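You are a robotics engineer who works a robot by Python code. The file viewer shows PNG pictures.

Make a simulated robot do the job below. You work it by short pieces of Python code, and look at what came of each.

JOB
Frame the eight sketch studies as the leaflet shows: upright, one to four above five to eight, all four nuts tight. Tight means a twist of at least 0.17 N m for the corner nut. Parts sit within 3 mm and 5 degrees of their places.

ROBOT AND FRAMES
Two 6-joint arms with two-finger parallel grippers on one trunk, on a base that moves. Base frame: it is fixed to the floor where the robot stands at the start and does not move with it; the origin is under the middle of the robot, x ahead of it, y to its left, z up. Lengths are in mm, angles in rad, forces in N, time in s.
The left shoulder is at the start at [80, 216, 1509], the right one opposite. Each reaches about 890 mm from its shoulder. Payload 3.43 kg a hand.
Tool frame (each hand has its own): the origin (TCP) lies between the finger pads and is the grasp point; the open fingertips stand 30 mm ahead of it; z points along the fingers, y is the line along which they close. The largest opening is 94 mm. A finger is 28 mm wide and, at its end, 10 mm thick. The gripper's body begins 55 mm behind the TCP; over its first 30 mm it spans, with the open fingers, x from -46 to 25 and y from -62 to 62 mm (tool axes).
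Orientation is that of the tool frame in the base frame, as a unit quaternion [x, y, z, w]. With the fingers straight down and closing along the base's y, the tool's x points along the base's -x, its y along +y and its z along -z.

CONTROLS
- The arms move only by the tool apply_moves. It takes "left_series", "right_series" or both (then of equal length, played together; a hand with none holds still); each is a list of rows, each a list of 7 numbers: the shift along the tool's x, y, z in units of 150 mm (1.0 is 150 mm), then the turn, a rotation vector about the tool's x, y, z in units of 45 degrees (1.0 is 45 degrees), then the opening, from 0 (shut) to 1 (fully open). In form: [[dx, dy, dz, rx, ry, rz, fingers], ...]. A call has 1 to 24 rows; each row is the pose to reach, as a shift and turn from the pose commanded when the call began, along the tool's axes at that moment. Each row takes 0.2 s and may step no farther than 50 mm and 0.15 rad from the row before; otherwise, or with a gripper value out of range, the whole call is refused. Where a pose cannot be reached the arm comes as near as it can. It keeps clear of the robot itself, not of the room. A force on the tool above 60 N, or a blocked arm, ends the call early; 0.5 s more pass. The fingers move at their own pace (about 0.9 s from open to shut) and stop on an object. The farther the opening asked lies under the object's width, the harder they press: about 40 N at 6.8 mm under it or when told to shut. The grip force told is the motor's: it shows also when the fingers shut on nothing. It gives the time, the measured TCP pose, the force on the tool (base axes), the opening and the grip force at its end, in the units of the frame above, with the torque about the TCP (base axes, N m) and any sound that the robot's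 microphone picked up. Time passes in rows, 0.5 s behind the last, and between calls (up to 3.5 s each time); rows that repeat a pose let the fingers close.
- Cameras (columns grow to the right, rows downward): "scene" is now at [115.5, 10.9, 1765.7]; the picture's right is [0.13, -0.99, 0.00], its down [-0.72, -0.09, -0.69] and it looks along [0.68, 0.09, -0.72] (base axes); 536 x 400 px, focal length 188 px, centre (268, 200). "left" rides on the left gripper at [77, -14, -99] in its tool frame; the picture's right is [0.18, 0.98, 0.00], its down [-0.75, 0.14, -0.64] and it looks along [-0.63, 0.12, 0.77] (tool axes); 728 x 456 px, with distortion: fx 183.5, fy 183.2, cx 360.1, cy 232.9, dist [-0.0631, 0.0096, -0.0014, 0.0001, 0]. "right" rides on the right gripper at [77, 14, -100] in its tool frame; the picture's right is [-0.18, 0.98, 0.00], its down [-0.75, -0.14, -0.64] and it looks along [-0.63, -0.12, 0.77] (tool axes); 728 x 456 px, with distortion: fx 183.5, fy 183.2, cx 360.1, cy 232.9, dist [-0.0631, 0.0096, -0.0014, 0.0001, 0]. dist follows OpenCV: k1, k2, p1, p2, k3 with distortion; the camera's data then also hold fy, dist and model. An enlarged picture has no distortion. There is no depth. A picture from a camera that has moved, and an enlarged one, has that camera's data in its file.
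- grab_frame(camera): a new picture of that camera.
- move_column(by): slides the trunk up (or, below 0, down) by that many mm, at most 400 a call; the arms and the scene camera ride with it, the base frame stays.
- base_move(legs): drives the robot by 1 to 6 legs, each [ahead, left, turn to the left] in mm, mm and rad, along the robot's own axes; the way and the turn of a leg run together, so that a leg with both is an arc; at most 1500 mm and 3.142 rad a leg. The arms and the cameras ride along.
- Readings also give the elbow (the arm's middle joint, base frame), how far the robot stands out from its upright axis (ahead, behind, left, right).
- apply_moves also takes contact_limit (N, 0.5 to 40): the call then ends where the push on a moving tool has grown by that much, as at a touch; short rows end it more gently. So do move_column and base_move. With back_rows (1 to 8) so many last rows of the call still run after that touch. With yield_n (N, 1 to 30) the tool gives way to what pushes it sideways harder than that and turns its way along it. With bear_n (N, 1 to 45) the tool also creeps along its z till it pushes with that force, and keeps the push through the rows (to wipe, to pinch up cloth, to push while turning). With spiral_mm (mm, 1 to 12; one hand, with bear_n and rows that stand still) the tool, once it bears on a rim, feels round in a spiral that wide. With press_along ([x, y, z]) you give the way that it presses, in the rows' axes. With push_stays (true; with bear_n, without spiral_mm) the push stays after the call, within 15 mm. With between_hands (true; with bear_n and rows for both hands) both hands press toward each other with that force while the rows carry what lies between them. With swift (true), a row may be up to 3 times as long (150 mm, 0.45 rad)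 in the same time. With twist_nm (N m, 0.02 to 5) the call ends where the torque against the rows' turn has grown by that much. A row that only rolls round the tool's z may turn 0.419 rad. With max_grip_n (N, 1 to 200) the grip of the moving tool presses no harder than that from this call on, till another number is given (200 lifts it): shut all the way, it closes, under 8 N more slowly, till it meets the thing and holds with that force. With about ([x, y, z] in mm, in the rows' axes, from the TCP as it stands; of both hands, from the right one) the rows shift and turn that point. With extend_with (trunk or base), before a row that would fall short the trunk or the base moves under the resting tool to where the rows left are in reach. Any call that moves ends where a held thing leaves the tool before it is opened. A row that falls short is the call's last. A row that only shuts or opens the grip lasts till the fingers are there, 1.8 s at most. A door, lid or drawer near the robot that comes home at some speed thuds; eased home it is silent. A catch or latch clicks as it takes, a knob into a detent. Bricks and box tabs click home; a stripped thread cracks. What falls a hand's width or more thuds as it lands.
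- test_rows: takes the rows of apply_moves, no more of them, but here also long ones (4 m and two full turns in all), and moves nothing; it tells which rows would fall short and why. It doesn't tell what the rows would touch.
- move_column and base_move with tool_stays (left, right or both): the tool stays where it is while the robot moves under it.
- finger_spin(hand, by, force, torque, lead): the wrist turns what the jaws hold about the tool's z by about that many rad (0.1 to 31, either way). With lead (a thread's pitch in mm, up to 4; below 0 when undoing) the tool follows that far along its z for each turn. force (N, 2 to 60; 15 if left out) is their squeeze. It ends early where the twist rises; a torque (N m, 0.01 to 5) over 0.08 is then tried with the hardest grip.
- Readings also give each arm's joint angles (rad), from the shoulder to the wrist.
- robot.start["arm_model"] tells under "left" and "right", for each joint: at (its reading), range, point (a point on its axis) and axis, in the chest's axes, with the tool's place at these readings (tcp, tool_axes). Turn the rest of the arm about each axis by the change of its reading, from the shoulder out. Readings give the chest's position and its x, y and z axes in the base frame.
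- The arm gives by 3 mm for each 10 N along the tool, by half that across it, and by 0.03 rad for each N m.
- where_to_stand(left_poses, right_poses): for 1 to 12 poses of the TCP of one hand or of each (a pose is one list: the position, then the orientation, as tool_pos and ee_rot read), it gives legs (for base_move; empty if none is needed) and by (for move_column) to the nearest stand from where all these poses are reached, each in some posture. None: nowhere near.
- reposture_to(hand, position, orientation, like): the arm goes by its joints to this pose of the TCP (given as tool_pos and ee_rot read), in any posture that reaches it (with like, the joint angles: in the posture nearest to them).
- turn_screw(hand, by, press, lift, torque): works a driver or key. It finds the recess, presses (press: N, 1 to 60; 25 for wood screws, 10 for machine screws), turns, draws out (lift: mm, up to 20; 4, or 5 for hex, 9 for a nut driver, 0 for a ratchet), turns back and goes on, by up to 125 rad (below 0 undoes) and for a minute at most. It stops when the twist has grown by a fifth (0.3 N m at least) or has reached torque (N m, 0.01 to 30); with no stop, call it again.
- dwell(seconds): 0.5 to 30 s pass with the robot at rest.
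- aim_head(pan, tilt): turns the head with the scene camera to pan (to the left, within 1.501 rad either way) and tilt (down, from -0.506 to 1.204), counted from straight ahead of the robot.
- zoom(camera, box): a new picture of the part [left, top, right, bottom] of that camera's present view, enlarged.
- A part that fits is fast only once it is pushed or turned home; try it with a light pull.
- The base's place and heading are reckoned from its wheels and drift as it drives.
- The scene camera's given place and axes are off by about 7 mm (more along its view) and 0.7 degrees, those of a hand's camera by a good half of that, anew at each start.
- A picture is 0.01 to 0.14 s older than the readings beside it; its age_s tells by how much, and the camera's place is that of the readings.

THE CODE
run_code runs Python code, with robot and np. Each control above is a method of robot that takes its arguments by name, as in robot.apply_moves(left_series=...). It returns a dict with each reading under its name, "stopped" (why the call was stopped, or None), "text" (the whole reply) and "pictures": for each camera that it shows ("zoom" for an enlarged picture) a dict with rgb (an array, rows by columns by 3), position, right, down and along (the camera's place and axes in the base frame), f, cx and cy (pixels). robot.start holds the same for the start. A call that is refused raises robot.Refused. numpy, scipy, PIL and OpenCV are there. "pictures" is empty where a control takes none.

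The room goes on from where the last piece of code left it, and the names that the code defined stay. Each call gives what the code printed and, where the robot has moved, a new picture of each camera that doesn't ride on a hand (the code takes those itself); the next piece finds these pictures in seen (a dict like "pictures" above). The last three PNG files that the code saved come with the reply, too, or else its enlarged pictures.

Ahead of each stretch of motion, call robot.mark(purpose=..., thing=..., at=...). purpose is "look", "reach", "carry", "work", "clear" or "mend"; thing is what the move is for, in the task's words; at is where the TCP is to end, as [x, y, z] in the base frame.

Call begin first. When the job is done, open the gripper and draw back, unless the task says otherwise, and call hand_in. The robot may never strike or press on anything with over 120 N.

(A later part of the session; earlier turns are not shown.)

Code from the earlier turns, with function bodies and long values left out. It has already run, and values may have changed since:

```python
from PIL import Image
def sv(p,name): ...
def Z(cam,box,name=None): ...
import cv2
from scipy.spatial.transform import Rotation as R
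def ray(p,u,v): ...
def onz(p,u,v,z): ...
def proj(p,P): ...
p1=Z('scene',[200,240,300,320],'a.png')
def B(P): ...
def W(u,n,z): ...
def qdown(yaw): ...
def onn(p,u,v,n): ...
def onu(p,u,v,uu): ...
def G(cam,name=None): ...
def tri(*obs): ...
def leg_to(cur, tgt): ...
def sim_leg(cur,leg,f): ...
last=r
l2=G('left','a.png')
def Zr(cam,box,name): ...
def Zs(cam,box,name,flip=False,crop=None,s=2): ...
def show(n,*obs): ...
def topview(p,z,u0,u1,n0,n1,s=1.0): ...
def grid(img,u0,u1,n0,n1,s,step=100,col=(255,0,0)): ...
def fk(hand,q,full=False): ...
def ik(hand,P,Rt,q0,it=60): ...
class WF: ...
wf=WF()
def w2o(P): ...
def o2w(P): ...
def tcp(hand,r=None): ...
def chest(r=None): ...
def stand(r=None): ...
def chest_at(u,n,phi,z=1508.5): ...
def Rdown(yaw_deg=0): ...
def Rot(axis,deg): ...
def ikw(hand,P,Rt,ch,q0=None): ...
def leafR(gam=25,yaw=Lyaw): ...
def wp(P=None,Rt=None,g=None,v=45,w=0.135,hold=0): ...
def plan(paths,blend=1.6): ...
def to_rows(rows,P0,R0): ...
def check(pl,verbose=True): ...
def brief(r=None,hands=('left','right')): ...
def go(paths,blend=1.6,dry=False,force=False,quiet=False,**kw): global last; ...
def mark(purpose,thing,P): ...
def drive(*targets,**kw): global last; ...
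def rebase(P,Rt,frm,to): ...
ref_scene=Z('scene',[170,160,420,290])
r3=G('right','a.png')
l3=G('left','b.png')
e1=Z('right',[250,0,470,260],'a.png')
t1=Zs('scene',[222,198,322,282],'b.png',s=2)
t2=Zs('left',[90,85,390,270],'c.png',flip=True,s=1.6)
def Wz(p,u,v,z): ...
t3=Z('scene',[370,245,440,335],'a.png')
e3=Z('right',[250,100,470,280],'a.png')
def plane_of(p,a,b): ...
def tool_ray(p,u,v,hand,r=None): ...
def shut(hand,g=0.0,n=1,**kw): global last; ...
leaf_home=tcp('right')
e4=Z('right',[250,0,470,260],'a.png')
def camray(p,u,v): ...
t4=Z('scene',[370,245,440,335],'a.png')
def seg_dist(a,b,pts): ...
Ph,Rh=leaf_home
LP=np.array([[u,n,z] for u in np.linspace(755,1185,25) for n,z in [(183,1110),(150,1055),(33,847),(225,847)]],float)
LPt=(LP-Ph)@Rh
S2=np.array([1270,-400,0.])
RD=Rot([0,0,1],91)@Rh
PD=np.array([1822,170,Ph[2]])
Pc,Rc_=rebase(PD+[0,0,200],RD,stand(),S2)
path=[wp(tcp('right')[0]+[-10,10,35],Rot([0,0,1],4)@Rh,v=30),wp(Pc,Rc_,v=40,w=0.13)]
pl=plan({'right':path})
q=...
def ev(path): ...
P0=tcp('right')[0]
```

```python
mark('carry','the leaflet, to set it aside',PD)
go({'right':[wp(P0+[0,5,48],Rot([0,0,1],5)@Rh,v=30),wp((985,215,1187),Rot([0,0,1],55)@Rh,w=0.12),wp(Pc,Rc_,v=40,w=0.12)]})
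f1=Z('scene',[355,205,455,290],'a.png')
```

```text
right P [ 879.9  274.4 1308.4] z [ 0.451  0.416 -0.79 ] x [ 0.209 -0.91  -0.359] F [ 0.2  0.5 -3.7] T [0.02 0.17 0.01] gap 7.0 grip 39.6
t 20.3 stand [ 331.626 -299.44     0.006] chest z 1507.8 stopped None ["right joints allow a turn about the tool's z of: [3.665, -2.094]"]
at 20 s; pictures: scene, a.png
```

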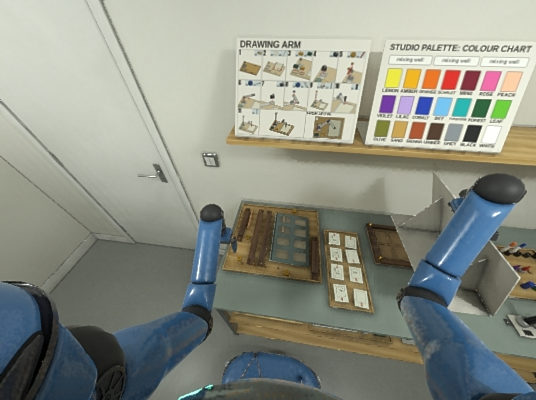

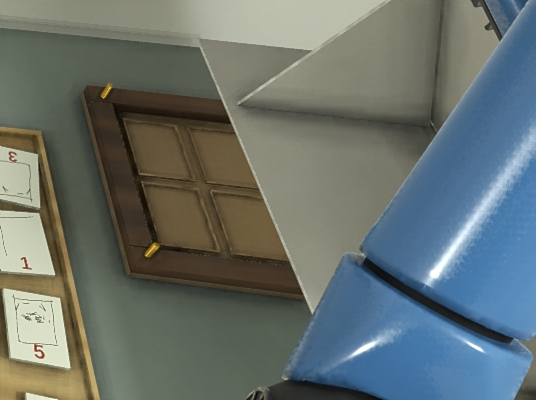

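```python
refA=Z('scene',[220,195,400,320]);refC=Z('scene',[315,225,385,320])
drive((S2[0],S2[1],0))
f2=Z('scene',[380,180,536,330],'a.png');f3=G('right','b.png');f4=G('left','c.png')
```

```text
left P [1030.2   95.9 1054.5] z [ 0.002 -0.001 -1.   ] x [ 0.017 -1.     0.001] F [-0.3  0.6  1.3] T [0. 0. 0.] gap 93.8 grip 0.0
right P [1837.9  178.6 1307.9] z [ 0.446  0.432 -0.784] x [ 0.228 -0.902 -0.367] F [-0.6 -0.5 -2.9] T [0.02 0.17 0.  ] gap 7.0 grip 39.8
t 26.6 stand [1298.219 -401.235    0.016] chest z 1509.0 stopped None []
at 27 s; pictures: scene, a.png, b.png, c.png
```

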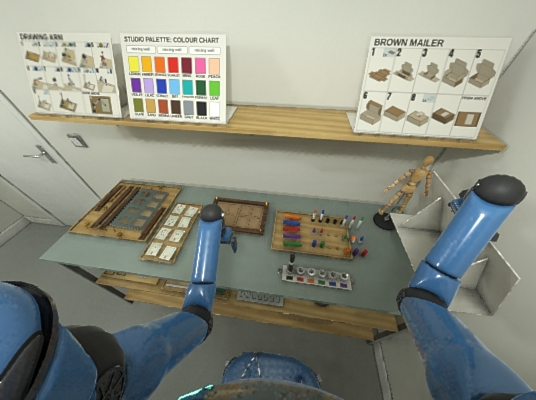

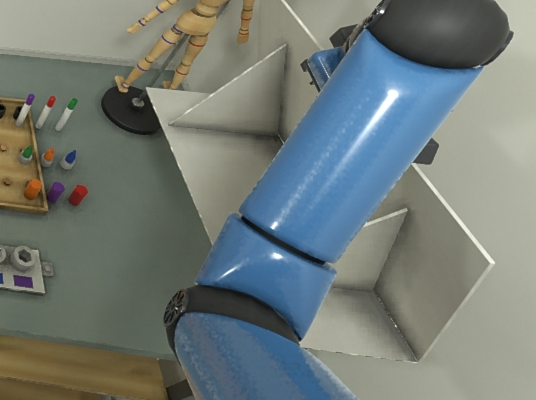

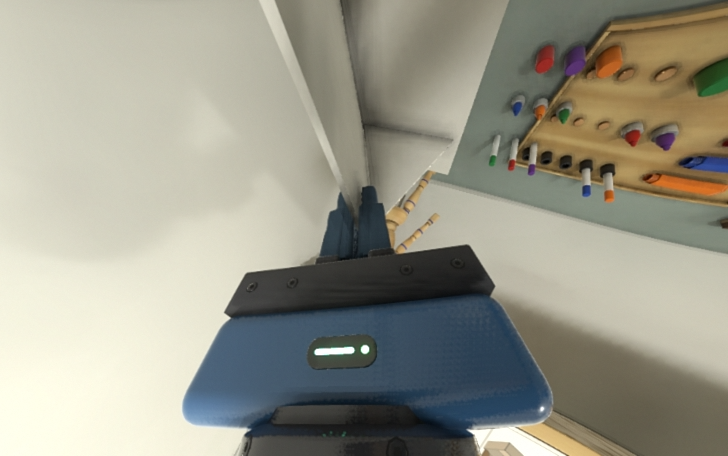

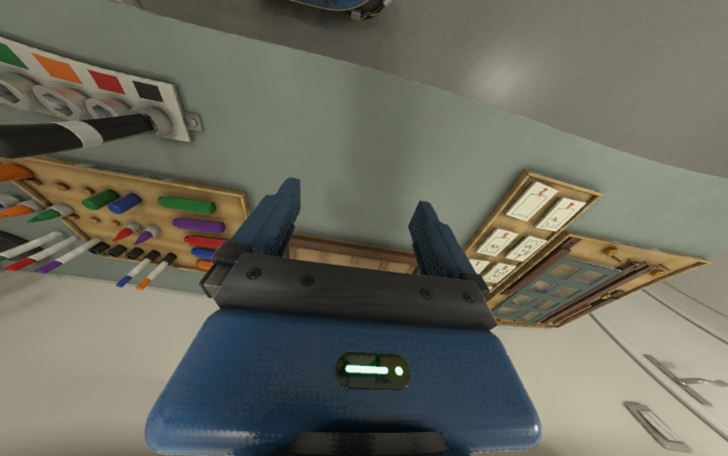

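```python
def topw(p,z,u0,u1,n0,n1,s=1.0):
    us=u0+np.arange(int((u1-u0)*s))/s;ns=n1-np.arange(int((n1-n0)*s))/s
    U,N=np.meshgrid(us,ns);Zz=z(U,N) if callable(z) else np.full_like(U,z)
    P=np.stack([U,N,Zz],-1)
    m=projw(p,P)
    return cv2.remap(np.asarray(p['rgb']).astype(np.uint8),m[...,0].astype(np.float32),m[...,1].astype(np.float32),cv2.INTER_CUBIC)
def camw(p):
    if 'w' not in p:
        M=np.array([p['right'],p['down'],p['along']],float).T;U_,_,V_=np.linalg.svd(M)
        p['w']=(o2w(p['position']),wf.R.T@(U_@V_))
    return p['w']
def projw(p,P):
    o,M=camw(p);q=(np.asarray(P,float)-o)@M;zz=np.where(q[...,2]<1,1e-3,q[...,2]);x=q[...,0]/zz;y=q[...,1]/zz
    if 'dist' in p:
        k1,k2,a,b,k3=p['dist'];rr=x*x+y*y;k=1+k1*rr+k2*rr**2
        x,y=x*k+2*a*x*y+b*(rr+2*x*x),y*k+a*(rr+2*y*y)+2*b*x*y
    return np.stack([p['cx']+p['f']*x,p['cy']+p.get('fy',p['f'])*y],-1)
for p in (refA,refC,t1,t2,t3,t4,f1,l3,r3,e1,ref_scene): camw(p)
f5=Z('scene',[260,170,520,364])
img=grid(topw(f5,845,1200,2150,-150,700,1),1200,2150,-150,700,1)
corn=np.array([[755,33,847],[1182,25,847],[1185,220,847],[758,228,847]],float)
C=((corn-Ph)@Rh)@RD.T+PD;print(C)
cv2.polylines(img,[np.c_[C[:,0]-1200,700-C[:,1]].astype(np.int32)],True,(0,0,255),2)
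Image.fromarray(img).save('a.png')
```

```text
[[1971.105  -37.746  847.   ]
 [1971.652  389.328  847.   ]
 [1776.629  388.924  847.   ]
 [1776.082  -38.15   847.   ]]
at 27 s; pictures: a.png
```

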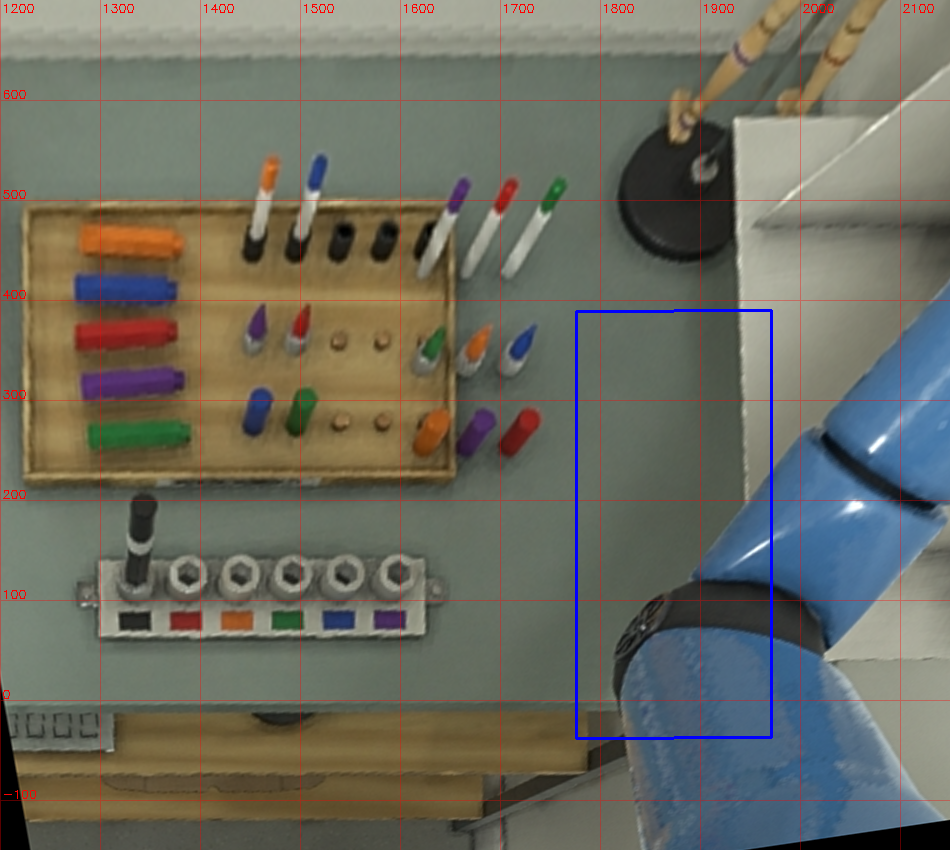

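```python
PD=np.array([1822,174,Ph[2]])
go({'right':[wp(PD+[0,0,120],RD,v=40),wp(PD+[0,0,14],RD,v=35)]})
go({'right':[wp(PD+[0,0,-6],RD,v=3)]},contact_limit=4)
f6=Z('scene',[350,190,536,340],'a.png')
```

```text
right P [1821.2  171.5 1120.7] z [ 0.446  0.424 -0.788] x [ 0.211 -0.906 -0.368] F [-0.1 -0.4 -2.1] T [ 0.    0.17 -0.01] gap 7.0 grip 39.8
t 28.4 stand [1298.276 -401.317    0.016] chest z 1508.5 stopped None ["right joints allow a turn about the tool's z of: [3.491, -2.269]"]
right P [1823.4  174.3 1109.6] z [ 0.449  0.43  -0.783] x [ 0.217 -0.903 -0.372] F [-0.1  0.7 -0.7] T [0.04 0.01 0.05] gap 7.0 grip 39.8
t 30.3 stand [1298.301 -401.177    0.016] chest z 1508.5 stopped stopped in row 7 (right hand): the force on the tool changed by as much as was asked; the commanded pose now lies on the row's line, as far along as the tool got ["right joints allow a turn about the tool's z of: [3.491, -2.269]", "stopped in row 7 (right hand): the force on the tool changed by as much as was asked; the commanded pose now lies on the row's line, as far along as the tool got"]
at 30 s; pictures: scene, a.png
```

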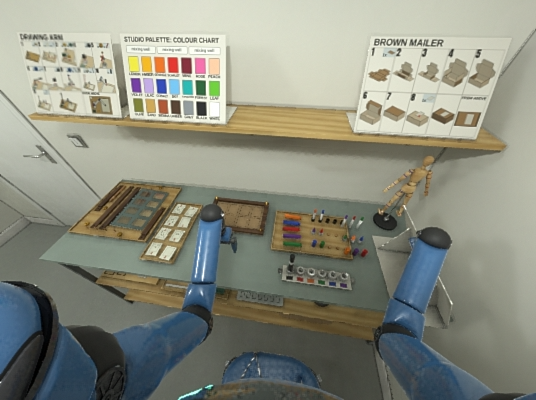

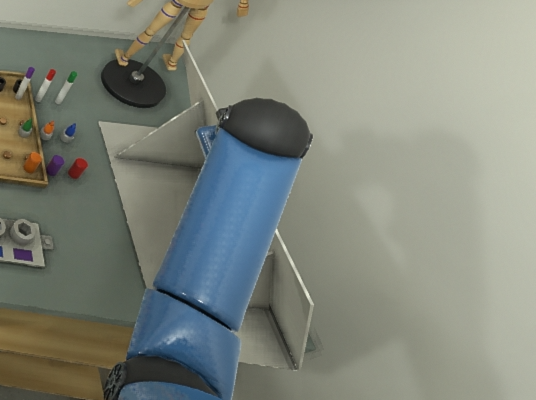

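```python
leaf_park=tcp('right');leaf_park_stand=stand()
def body(x,y,z,Rb=None,st=None,cz=None):
    """pose given in the robot's own axes (z from the chest) -> world"""
    st=stand() if st is None else st;cz=last['chest position'][2] if cz is None else cz
    Rz=R.from_euler('z',np.pi/2+st[2]).as_matrix()
    return np.array([st[0],st[1],cz])+Rz@[x,y,z]
Pq,Rq=tcp('right')
Ppark=body(230,-380,-500);Rpark=Rdown(np.degrees(stand()[2])-30)
print(Ppark)
mark('clear','the leaflet',Ppark)
shut('right',0.35)
path={'right':[wp(Pq-65*Rq[:,2],Rq,0.4,v=35),wp((1700,20,1160),Rot([0,0,1],0)@Rq),wp((1640,-130,1080),Rpark,0.4),wp(Ppark,Rpark)]}
go(path,dry=True)
```

```text
[1674.556 -165.101 1008.5  ]
right P [1823.4  174.6 1109.3] z [ 0.453  0.421 -0.785] x [ 0.217 -0.907 -0.361] F [-0.4  0.9 -0.3] T [ 0.    0.   -0.01] gap 33.3 grip 0.0
t 31.4 stand [1298.276 -401.317    0.016] chest z 1509.4 stopped None ["right joints allow a turn about the tool's z of: [3.491, -2.269]"]
right 16 rows; ik err 24.7 end q [ 0.82 -0.35  0.    2.22 -0.   -1.87 -0.29] min q6 -2.01 min q4 1.67 q7 -0.64 -0.11 elbow low [1512. -323. 1145.]
right hand would fall short: row 12, 13, 14, 15, 16 (row 12: joint 5 at its end (1 is at the shoulder); short by 24.0 mm and 0.122 rad; no clear posture reaches the last pose from here; it does with the base 0.0 mm ahead and 100.0 to the left; it does with the tool turned by [-0.471, -0.227, 0.0] rad about the base axes; with extend_with the robot looks for a place from which the rows are in reach)
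at 31 s; pictures: scene
```

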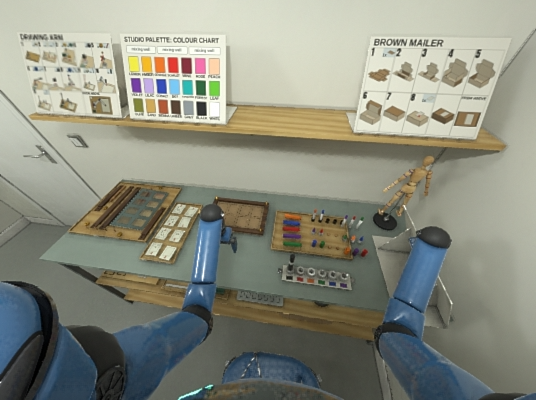

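```python
Ppark=body(290,-420,-490);hd=np.degrees(stand()[2])
Rpark=Rot([0,0,1],hd-45)@Rot([1,0,0],25)@Rdown(0)
print(Ppark,Rpark[:,2])
path={'right':[wp(Pq-65*Rq[:,2],Rq,0.4,v=35),wp((1720,30,1160),Rq),wp((1700,-90,1090),Rpark,0.4),wp(Ppark,Rpark)]}
go(path,dry=True)
pl=plan(path)
LPw=LPt@Rq.T+Pq
for P,qq,g in pl['right']: print(P.round(),end=' ')
```

```text
[1713.562 -104.605 1019.4  ] [ 0.294  0.304 -0.906]
right 16 rows; ik err 0.0 end q [ 0.76 -0.4   0.    2.23 -0.01 -1.39  0.03] min q6 -1.66 min q4 1.67 q7 -0.65 0.08 elbow low [1510. -328. 1145.]
right hand would fall short: row 13, 14, 15, 16 (row 13: the arm would meet the robot's body; short by 17.0 mm and 0.105 rad; no clear posture reaches the last pose from here; it does with the base 0.0 mm ahead and 100.0 to the left; it does with the tool turned by [-0.192, 0.157, -0.07] rad about the base axes; with extend_with the robot looks for a place from which the rows are in reach)
[1819.  170. 1117.] [1807.  158. 1139.] [1789.  137. 1156.] [1768.  105. 1160.] [1745.   69. 1160.] [1726.   37. 1158.] [1718.   15. 1151.] [1715.   -1. 1142.] [1712.  -18. 1132.] [1709.  -34. 1123.] [1707.  -50. 1113.] [1704.  -67. 1104.] [1702.  -83. 1092.] [1705.  -95. 1065.] [1711. -102. 1032.] [1714. -105. 1019.]
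at 31 s; pictures: scene
```

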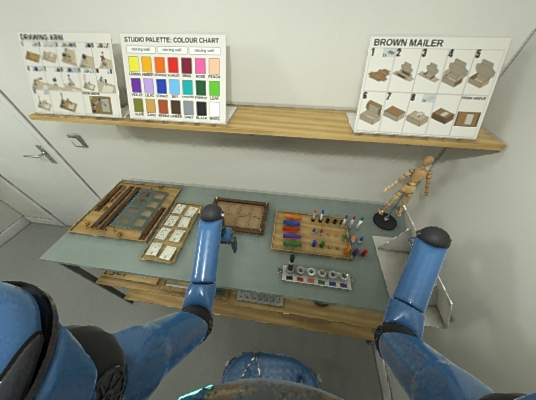

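```python
def fkw(hand,q,ch=None):
    c,Rc=chest() if ch is None else ch;P,Rt=fk(hand,q);return c+Rc@P,Rc@Rt
QPARK={'right':[0.35,0.05,0,2.15,0,-1.45,0],'left':[0.35,0.05,0,2.15,0,-1.45,0]}
Ppark,Rpark=fkw('right',QPARK['right']);print(Ppark,Rpark[:,2])
path={'right':[wp(Pq-70*Rq[:,2],Rq,0.4,v=35),wp(Ppark,Rpark)]}
mark('clear','the leaflet',Ppark)
go(path)
g1=Z('scene',[205,188,275,240],'a.png');g2=Z('scene',[360,200,480,340],'b.png');g3=Z('scene',[80,260,400,400],'c.png')
```

```text
[1667.139  126.069 1156.418] [ 0.222  0.644 -0.732]
right P [1668.   125.6 1157.3] z [ 0.221  0.645 -0.731] x [-0.246 -0.689 -0.682] F [ 0.  -0.7 -0.2] T [-0.01 -0.02 -0.01] gap 37.0 grip 0.0
t 33.6 stand [1298.276 -401.317    0.016] chest z 1509.4 stopped None ["right joints allow a turn about the tool's z of: [2.967, -2.967]"]
at 34 s; pictures: scene, a.png, b.png, c.png
```

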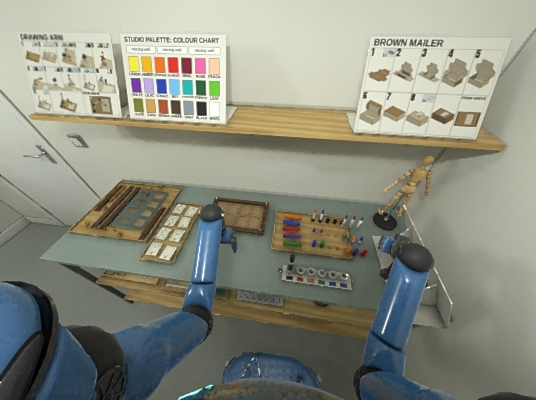

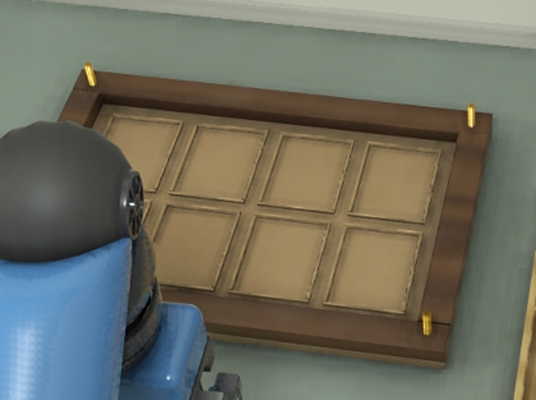

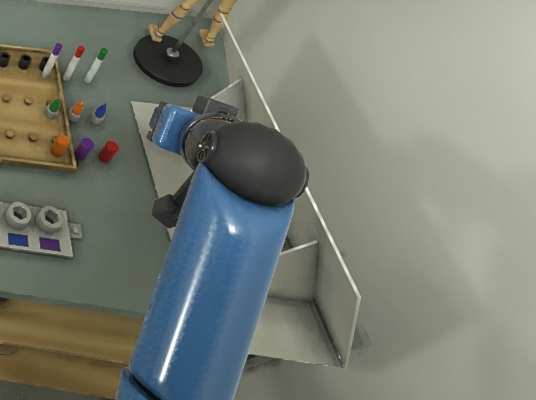

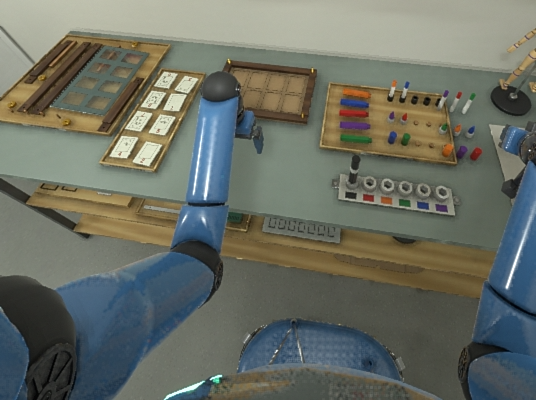

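```python
h1=Zs('scene',[210,335,335,400],'a.png',s=2)
h2=Zs('left',[270,0,410,60],'b.png',s=1.5)
def rayw(p,u,v):
    o,M=camw(p)
    if 'dist' in p:
        K=np.array([[p['f'],0,p['cx']],[0,p.get('fy',p['f']),p['cy']],[0,0,1]])
        x,y=cv2.undistortPointsIter(np.array([[[u,v]]],float),K,np.array(p['dist'],float),None,None,(3,100,1e-9))[0,0]
    else: x=(u-p['cx'])/p['f'];y=(v-p['cy'])/p.get('fy',p['f'])
    d=M@[x,y,1];return o,d/np.linalg.norm(d)
def Wz(p,u,v,z):
    o,d=rayw(p,u,v);return o+d*(z-o[2])/d[2]
def triw(*obs):
    A=np.zeros((3,3));b=np.zeros(3);rs=[]
    for p,u,v in obs:
        o,d=rayw(p,u,v);M=np.eye(3)-np.outer(d,d);A+=M;b+=M@o;rs.append((o,M))
    P=np.linalg.solve(A,b)
    return P.round(1),[round(float(np.linalg.norm(M@(P-o))),1) for o,M in rs]
print(triw((g3,75,228),(p1,270,327)),triw((g3,75,228),(l2,412,146)))
for z in (150,200,250): print(z,Wz(g3,75,228,z),Wz(g3,470,296,z),Wz(l2,200,113,z))
print(Wz(g3,100,192,845),Wz(g3,480,247,845))
```

```text
(array([42.2, 26.9, 84.5]), [2.3, 2.3]) (array([ 65.7,  37.8, 120.4]), [19.6, 19.6])
150 [ 91.094  12.339 150.   ] [1893.451   11.813  150.   ] [1124.698   75.575  150.   ]
200 [128.023   3.015 200.   ] [1874.604    2.505  200.   ] [1087.84    64.433  200.   ]
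250 [164.952  -6.309 250.   ] [1855.756   -6.802  250.   ] [1050.982   53.291  250.   ]
[612.029 -18.058 845.   ] [1676.921   -6.097  845.   ]
at 34 s; pictures: a.png, b.png
```

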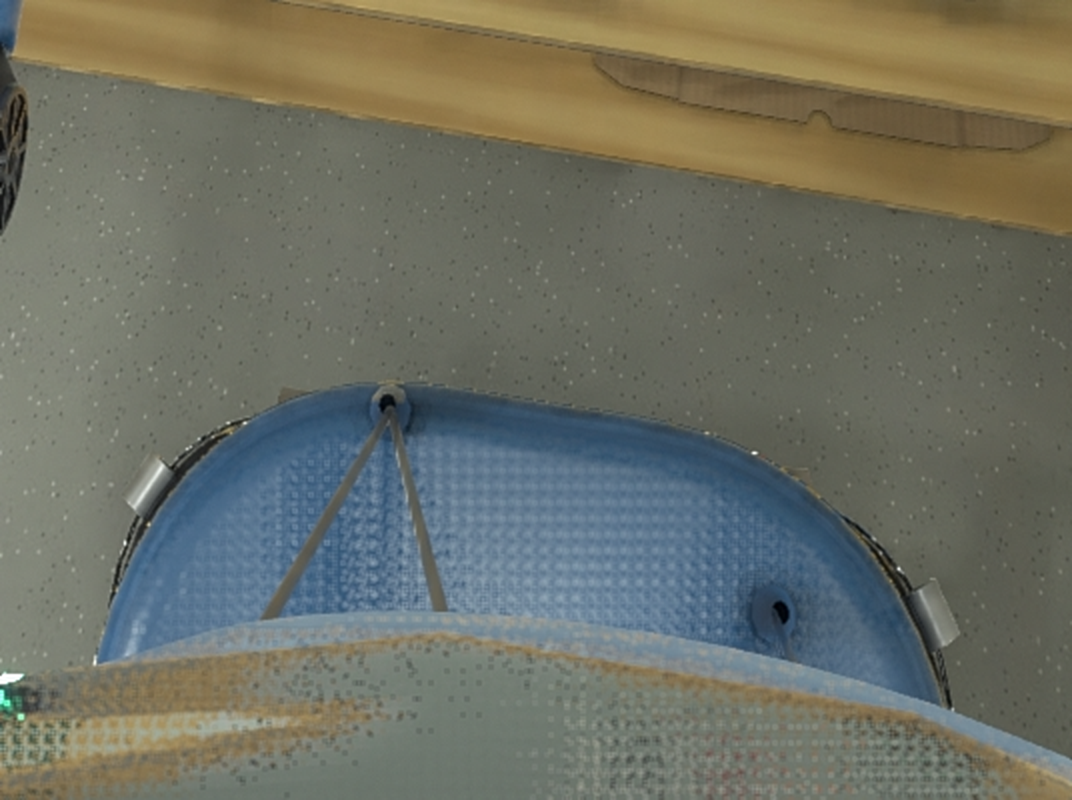

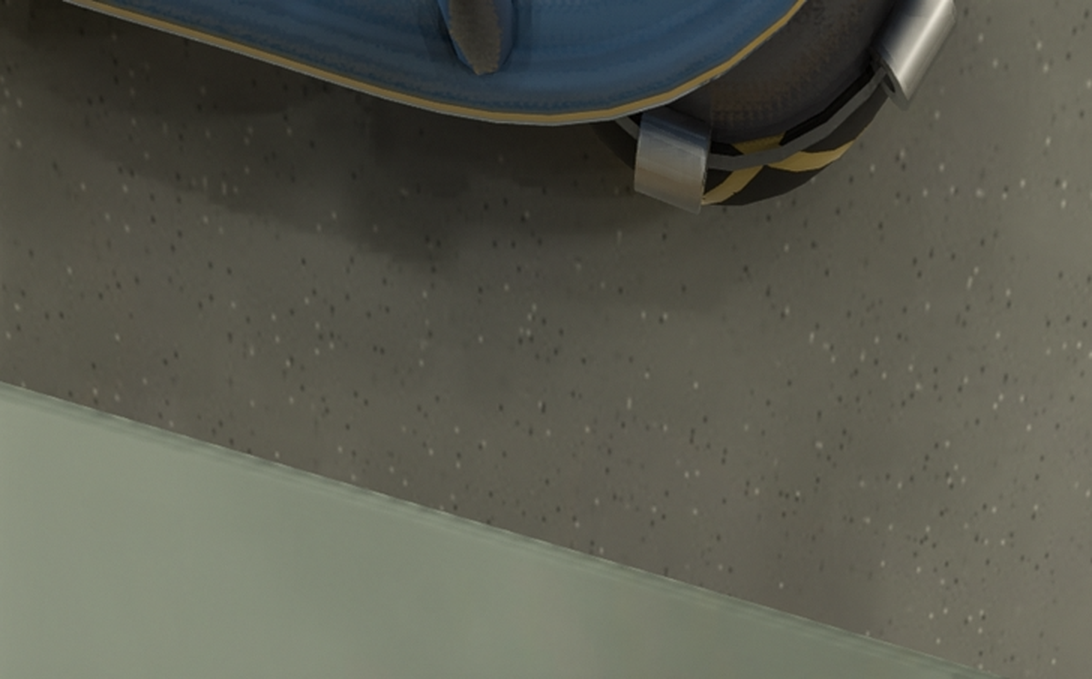

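```python
st=stand();Rz=R.from_euler('z',np.pi/2+st[2]).as_matrix()
outl=[(97,660),(110,590),(127,497),(155,457),(200,435),(245,420),(282,388),(330,388),(390,380),(450,386),(600,410),(700,428),(760,452),(806,468),(850,515),(937,578),(959,635),(948,700)]
OB=np.array([Rz.T@(Wz(h1,u/2,v/2,120)-[st[0],st[1],0]) for u,v in outl]);print(OB[:,:2].round())
sh=[Wz(h1,u/2,v/2,120) for u,v in [(20,62),(500,137),(1065,235)]];print(sh)
for ph in (0,-15,-28,-40,-55,-70):
    a=np.radians(ph);ext=(OB[:,0]*np.cos(a)-OB[:,1]*np.sin(a)).max()
    print(ph,round(ext),'axis n',round(15-ext),'left shoulder n',round(15-ext+79.6*np.cos(a)-215.6*np.sin(a)))
```

```text
[[  55.  299.]
 [  93.  301.]
 [ 145.  303.]
 [ 171.  288.]
 [ 188.  257.]
 [ 201.  224.]
 [ 224.  199.]
 [ 229.  162.]
 [ 240.  115.]
 [ 243.   67.]
 [ 244.  -53.]
 [ 243. -131.]
 [ 234. -178.]
 [ 230. -214.]
 [ 206. -247.]
 [ 179. -311.]
 [ 150. -325.]
 [ 114. -315.]]
[array([810.281,   7.748, 120.   ]), array([1242.349,   13.493,  120.   ]), array([1721.036,   12.974,  120.   ])]
0 244 axis n -229 left shoulder n -149
-15 268 axis n -253 left shoulder n -121
-28 292 axis n -277 left shoulder n -105
-40 316 axis n -301 left shoulder n -101
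-55 334 axis n -319 left shoulder n -97
-70 334 axis n -319 left shoulder n -90
at 34 s; pictures: none, as the robot has not moved
```

```python
a=grid(topw(g1,853,780,1200,280,580,2.5),780,1200,280,580,2.5,step=50);Image.fromarray(a).save('a.png')
a=grid(topw(refC,856,530,760,50,490,2),530,760,50,490,2,step=50)
g4=Z('scene',[138,198,205,268])
b=grid(topw(g4,856,530,760,50,490,2),530,760,50,490,2,step=50)
Image.fromarray(np.hstack([a,b])).save('b.png')
```

```text
at 34 s; pictures: a.png, b.png
```

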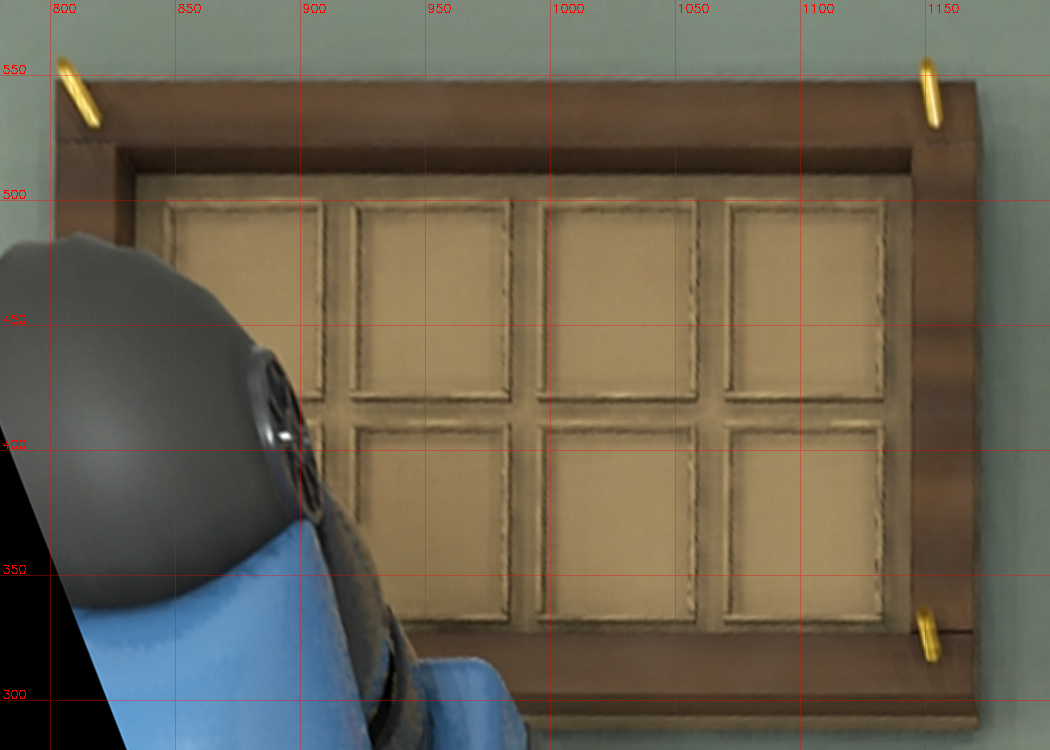

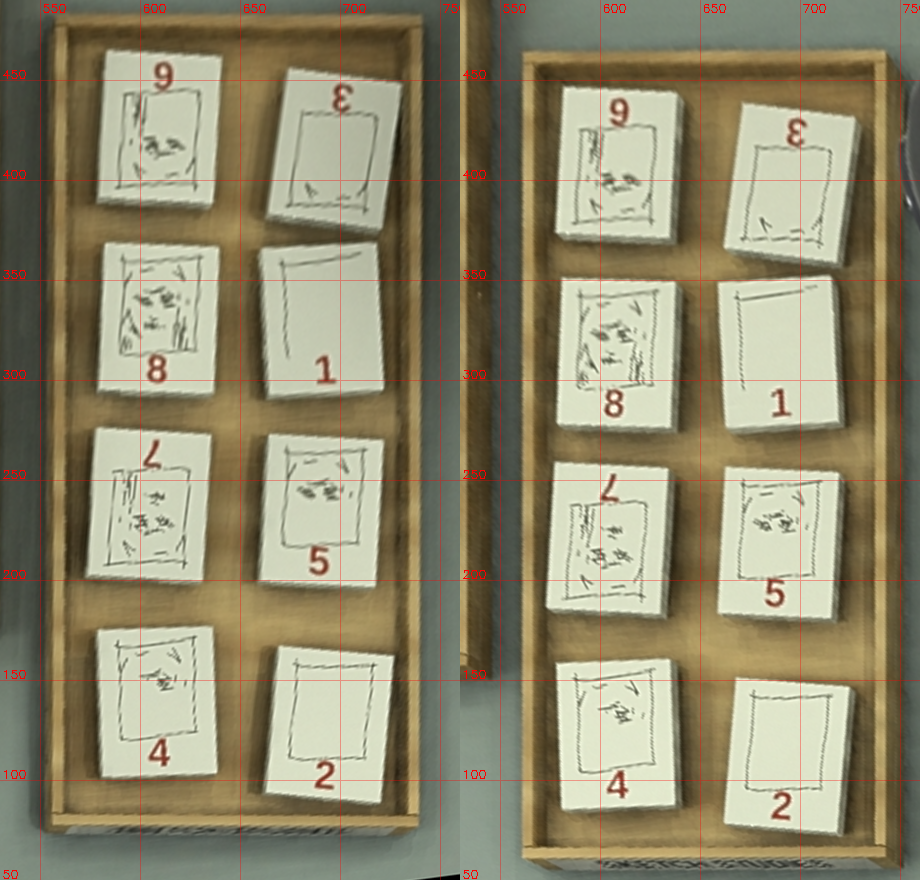

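```python
S3=np.array([1018,-305,np.radians(-28)])
cards0={1:(690,322,4),2:(695,120,-6),3:(698,408,172),4:(608,131,2),5:(690,227,-3),6:(610,418,177),7:(605,230,177),8:(609,322,-1)}
pock0={k+1:(878+75*(k%4),462-89*(k//4)) for k in range(8)}
def Rcard(yaw,tilt): return Rot([0,0,1],yaw)@Rot([1,0,0],tilt)@Rdown(0)
for cz in (1320,1340,1360):
    ch=chest_at(S3[0],S3[1],S3[2],cz);print('chest',cz)
    for k in range(1,9):
        u,n,y=cards0[k];tl=0 if abs(y)>90 else 10;o=[]
        for (uu,nn,yy) in ((u,n,y),pock0[k]+(0,)):
            for dz in (0,35):
                Rt=Rcard(yy,tl);q0=[0.8,0.6,0,1.2,0,-1.8,-2.3 if abs(yy)>90 else 0]
                q,e,pts=ikw('left',np.array([uu,nn,852+dz])-30*Rt[:,2],Rt,ch,q0);o.append(f'e{e:4.0f} q4 {q[3]:.2f} q6 {q[5]:.2f} q7 {q[6]:.1f}')
        print(k,' | '.join(o))
```

```text
chest 1320
1 e   0 q4 1.69 q6 -1.83 q7 -0.3 | e   0 q4 1.76 q6 -1.93 q7 -0.3 | e   0 q4 1.20 q6 -1.64 q7 0.0 | e   0 q4 1.28 q6 -1.73 q7 0.0
2 e   0 q4 2.25 q6 -1.97 q7 -0.7 | e  25 q4 2.32 q6 -2.01 q7 -0.7 | e   0 q4 1.16 q6 -1.62 q7 0.2 | e   0 q4 1.24 q6 -1.72 q7 0.2
3 e 116 q4 1.14 q6 -1.79 q7 -3.0 | e 116 q4 1.22 q6 -1.89 q7 -3.0 | e   0 q4 0.75 q6 -1.61 q7 0.3 | e   0 q4 0.87 q6 -1.72 q7 0.3
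4 e   0 q4 2.06 q6 -1.96 q7 -0.8 | e  20 q4 2.14 q6 -2.01 q7 -0.7 | e   0 q4 0.87 q6 -1.50 q7 0.4 | e   0 q4 0.97 q6 -1.61 q7 0.4
5 e   0 q4 1.98 q6 -1.92 q7 -0.5 | e   8 q4 2.05 q6 -2.01 q7 -0.5 | e   0 q4 1.62 q6 -1.80 q7 0.0 | e   0 q4 1.69 q6 -1.90 q7 0.0
6 e 125 q4 0.84 q6 -1.65 q7 -3.0 | e 125 q4 0.95 q6 -1.76 q7 -3.0 | e   0 q4 1.42 q6 -1.91 q7 0.2 | e   0 q4 1.49 q6 -2.00 q7 0.2
7 e 163 q4 1.71 q6 -2.01 q7 -3.0 | e 165 q4 1.76 q6 -2.01 q7 -3.0 | e   0 q4 1.33 q6 -1.87 q7 0.3 | e   0 q4 1.40 q6 -1.97 q7 0.3
8 e   0 q4 1.53 q6 -1.79 q7 -0.5 | e   0 q4 1.60 q6 -1.89 q7 -0.5 | e   0 q4 1.37 q6 -1.72 q7 0.5 | e   0 q4 1.44 q6 -1.82 q7 0.4
chest 1340
1 e   0 q4 1.65 q6 -1.77 q7 -0.3 | e   0 q4 1.72 q6 -1.87 q7 -0.3 | e   0 q4 1.15 q6 -1.58 q7 0.0 | e   0 q4 1.24 q6 -1.68 q7 0.0
2 e   0 q4 2.20 q6 -1.90 q7 -0.7 | e   4 q4 2.28 q6 -2.01 q7 -0.7 | e   0 q4 1.11 q6 -1.56 q7 0.2 | e   0 q4 1.20 q6 -1.66 q7 0.2
3 e 116 q4 1.09 q6 -1.73 q7 -3.0 | e 116 q4 1.18 q6 -1.83 q7 -3.0 | e   0 q4 0.66 q6 -1.53 q7 0.3 | e   0 q4 0.81 q6 -1.66 q7 0.3
4 e   0 q4 2.02 q6 -1.90 q7 -0.8 | e   1 q4 2.10 q6 -2.01 q7 -0.7 | e   0 q4 0.80 q6 -1.43 q7 0.4 | e   0 q4 0.92 q6 -1.55 q7 0.4
5 e   0 q4 1.94 q6 -1.86 q7 -0.5 | e   0 q4 2.01 q6 -1.97 q7 -0.5 | e   0 q4 1.58 q6 -1.74 q7 0.0 | e   0 q4 1.65 q6 -1.84 q7 0.0
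6 e 125 q4 0.77 q6 -1.59 q7 -3.0 | e 125 q4 0.89 q6 -1.70 q7 -3.0 | e   0 q4 1.38 q6 -1.85 q7 0.2 | e   0 q4 1.45 q6 -1.95 q7 0.2
7 e 163 q4 1.66 q6 -1.95 q7 -3.0 | e 163 q4 1.73 q6 -2.01 q7 -3.0 | e   0 q4 1.29 q6 -1.82 q7 0.3 | e   0 q4 1.37 q6 -1.91 q7 0.3
8 e   0 q4 1.49 q6 -1.74 q7 -0.5 | e   0 q4 1.56 q6 -1.84 q7 -0.5 | e   0 q4 1.32 q6 -1.67 q7 0.5 | e   0 q4 1.40 q6 -1.77 q7 0.5
chest 1360
1 e   0 q4 1.60 q6 -1.71 q7 -0.3 | e   0 q4 1.68 q6 -1.82 q7 -0.3 | e   0 q4 1.09 q6 -1.52 q7 0.0 | e   0 q4 1.19 q6 -1.62 q7 0.0
2 e   0 q4 2.15 q6 -1.83 q7 -0.7 | e   0 q4 2.24 q6 -1.95 q7 -0.7 | e   0 q4 1.05 q6 -1.50 q7 0.2 | e   0 q4 1.15 q6 -1.61 q7 0.2
3 e 116 q4 1.03 q6 -1.67 q7 -3.0 | e 116 q4 1.13 q6 -1.78 q7 -3.0 | e   0 q4 0.54 q6 -1.44 q7 0.3 | e   0 q4 0.73 q6 -1.59 q7 0.3
4 e   0 q4 1.97 q6 -1.84 q7 -0.8 | e   0 q4 2.05 q6 -1.95 q7 -0.8 | e   0 q4 0.70 q6 -1.36 q7 0.4 | e   0 q4 0.85 q6 -1.48 q7 0.4
5 e   0 q4 1.90 q6 -1.80 q7 -0.5 | e   0 q4 1.97 q6 -1.91 q7 -0.5 | e   0 q4 1.53 q6 -1.68 q7 0.0 | e   0 q4 1.61 q6 -1.79 q7 0.0
6 e 125 q4 0.68 q6 -1.51 q7 -3.0 | e 125 q4 0.83 q6 -1.64 q7 -3.0 | e   0 q4 1.33 q6 -1.79 q7 0.2 | e   0 q4 1.41 q6 -1.89 q7 0.2
7 e 163 q4 1.62 q6 -1.89 q7 -3.0 | e 163 q4 1.70 q6 -2.00 q7 -3.0 | e   0 q4 1.23 q6 -1.76 q7 0.3 | e   0 q4 1.32 q6 -1.86 q7 0.3
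8 e   0 q4 1.44 q6 -1.68 q7 -0.6 | e   0 q4 1.52 q6 -1.78 q7 -0.5 | e   0 q4 1.27 q6 -1.61 q7 0.5 | e   0 q4 1.36 q6 -1.71 q7 0.5
at 34 s; pictures: none, as the robot has not moved
```

```python
mark('reach','sketch study one',(690,322,1100))
drive((S3[0],S3[1],-28))
h3=Z('scene',[130,300,330,400],'a.png');h4=G('left','b.png')
```

```text
left P [1016.8  256.8 1054.3] z [-0.002  0.001 -1.   ] x [-0.461 -0.887 -0.   ] F [-0.8 -0.1  0.3] T [ 0.    0.   -0.01] gap 93.8 grip 0.1
right P [1591.3  -18.4 1156. ] z [ 0.502  0.46  -0.732] x [-0.544 -0.49  -0.681] F [-0.  -0.3 -0.3] T [ 0.01 -0.    0.01] gap 37.0 grip 0.1
t 36.0 stand [1009.303 -305.056   -0.476] chest z 1507.7 stopped None []
at 36 s; pictures: scene, a.png, b.png
```

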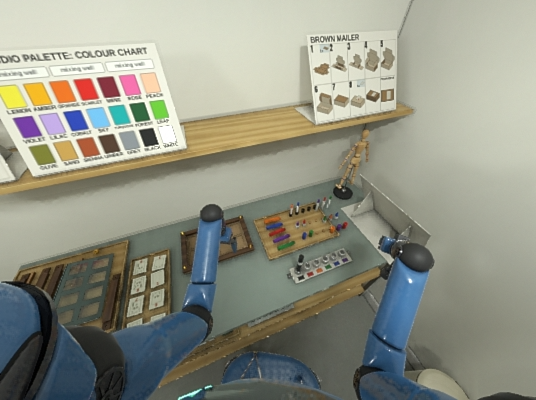

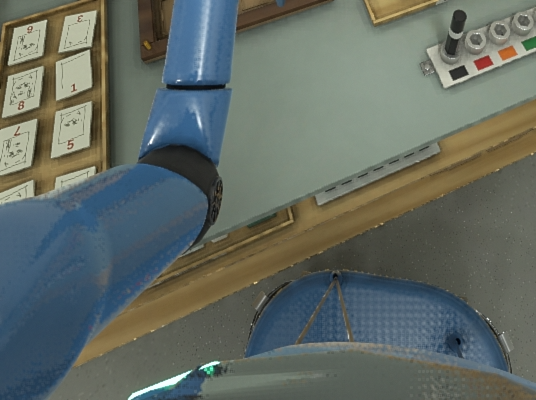

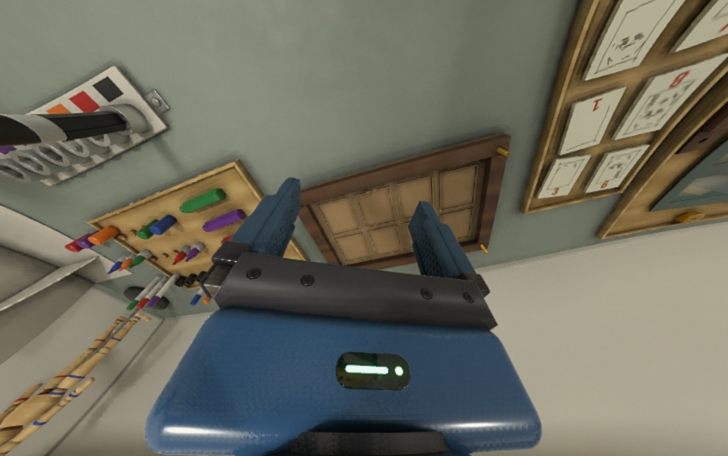

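```python
def ZZ(cam,box,name=None,flip=None,s=1.0):
    r=robot.zoom(camera=cam,box=[int(round(b)) for b in box]);p=r['pictures']['zoom'];camw(p);p['cam']=cam
    if cam!='scene': p['tool']=tcp(cam)
    if name:
        a=np.asarray(p['rgb']).astype(np.uint8)
        if flip:a=a[::-1,::-1]
        im=Image.fromarray(a)
        if s!=1: im=im.resize((int(im.width*s),int(im.height*s)),Image.LANCZOS)
        im.save(name)
    return p
V={}
V['A_fr']=ZZ('left',[290,125,520,275]);V['A_frL']=ZZ('left',[420,125,540,265]);V['A_cards']=ZZ('left',[520,0,728,215]);V['A_c13']=ZZ('left',[530,80,660,205]);V['A_fing']=ZZ('left',[255,170,470,260])
def TP(tip,Rt): return np.array(tip,float)-30*Rt[:,2]
R1=Rcard(4,10)
Ph1=TP((690,322,852+55+158),R1)
mark('reach','sketch study one',TP((690,322,852),R1))
go({'left':[wp(Ph1,R1,0.80)]})
V['B']=ZZ('left',[150,20,570,280],'a.png');V['Bs']=ZZ('scene',[172,205,262,280],'b.png');V['Bf']=ZZ('left',[0,100,290,330],'c.png')
```

```text
left P [ 689.7  320.  1093.5] z [-0.011  0.175 -0.984] x [ 0.068 -0.982 -0.176] F [ 0.2  0.2 -0.1] T [ 0.06 -0.01  0.02] gap 74.8 grip 0.1
t 38.6 stand [1009.107 -304.95    -0.476] chest z 1508.4 stopped None ["left joints allow a turn about the tool's z of: [2.618, -3.142]"]
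at 39 s; pictures: scene, a.png, b.png, c.png
```

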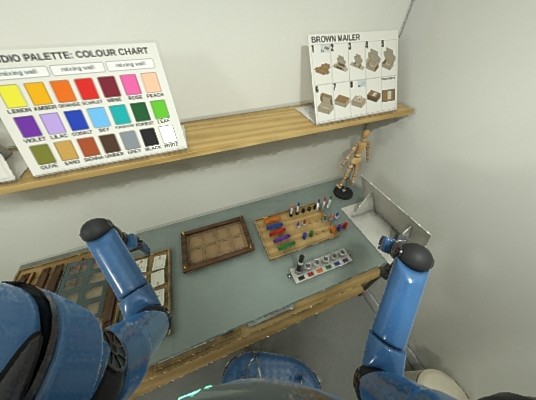

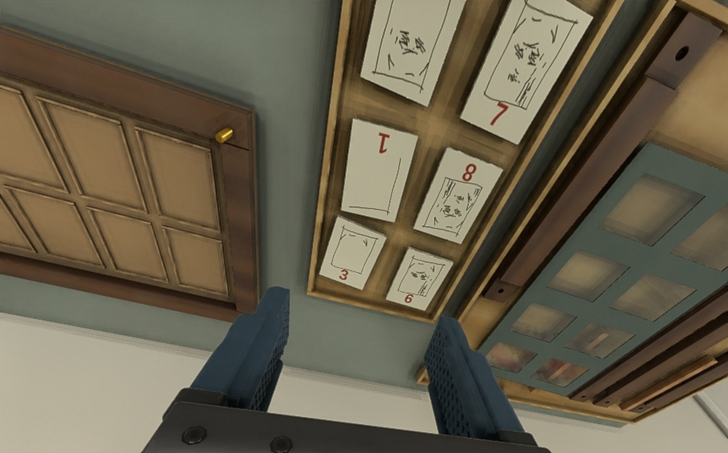

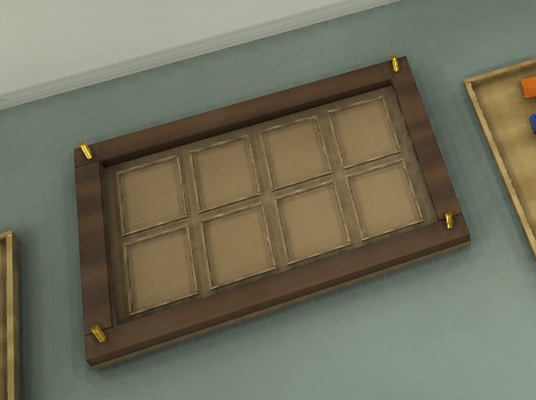

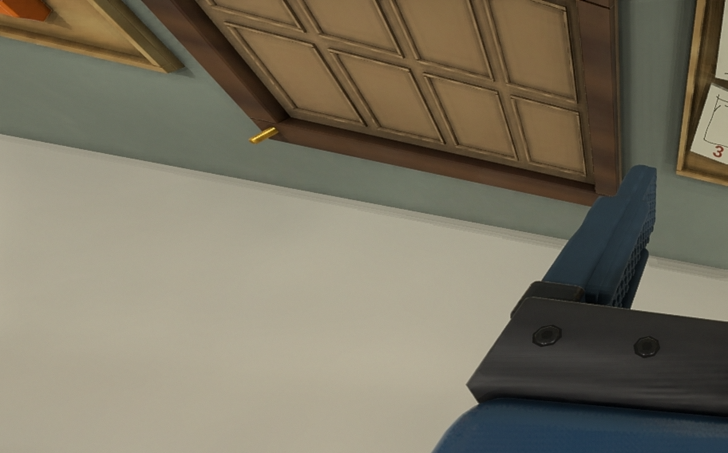

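```python
V['B_c']=ZZ('left',[325,70,455,205]);V['B_c2']=ZZ('left',[345,0,510,115]);V['B_fr']=ZZ('left',[70,20,305,215]);V['B_frL']=ZZ('left',[190,75,310,205])
last=robot.move_column(by=-158);brief()
V['C']=ZZ('left',[180,0,560,270],'a.png');V['Cs']=ZZ('scene',[172,190,272,270],'b.png');V['Cf']=ZZ('left',[0,60,260,260],'c.png')
```

```text
left P [688.  320.3 937. ] z [-0.011  0.175 -0.984] x [ 0.068 -0.982 -0.176] F [ 0.7  1.  -0.7] T [0.02 0.02 0.01] gap 74.8 grip 0.1
right P [1589.5  -16.8  998.9] z [ 0.502  0.46  -0.732] x [-0.543 -0.492 -0.681] F [-0.1  0.4 -0.2] T [-0.04 -0.    0.03] gap 37.0 grip 0.1
t 41.1 stand [1009.107 -304.95    -0.476] chest z 1350.4 stopped None []
at 41 s; pictures: scene, a.png, b.png, c.png
```

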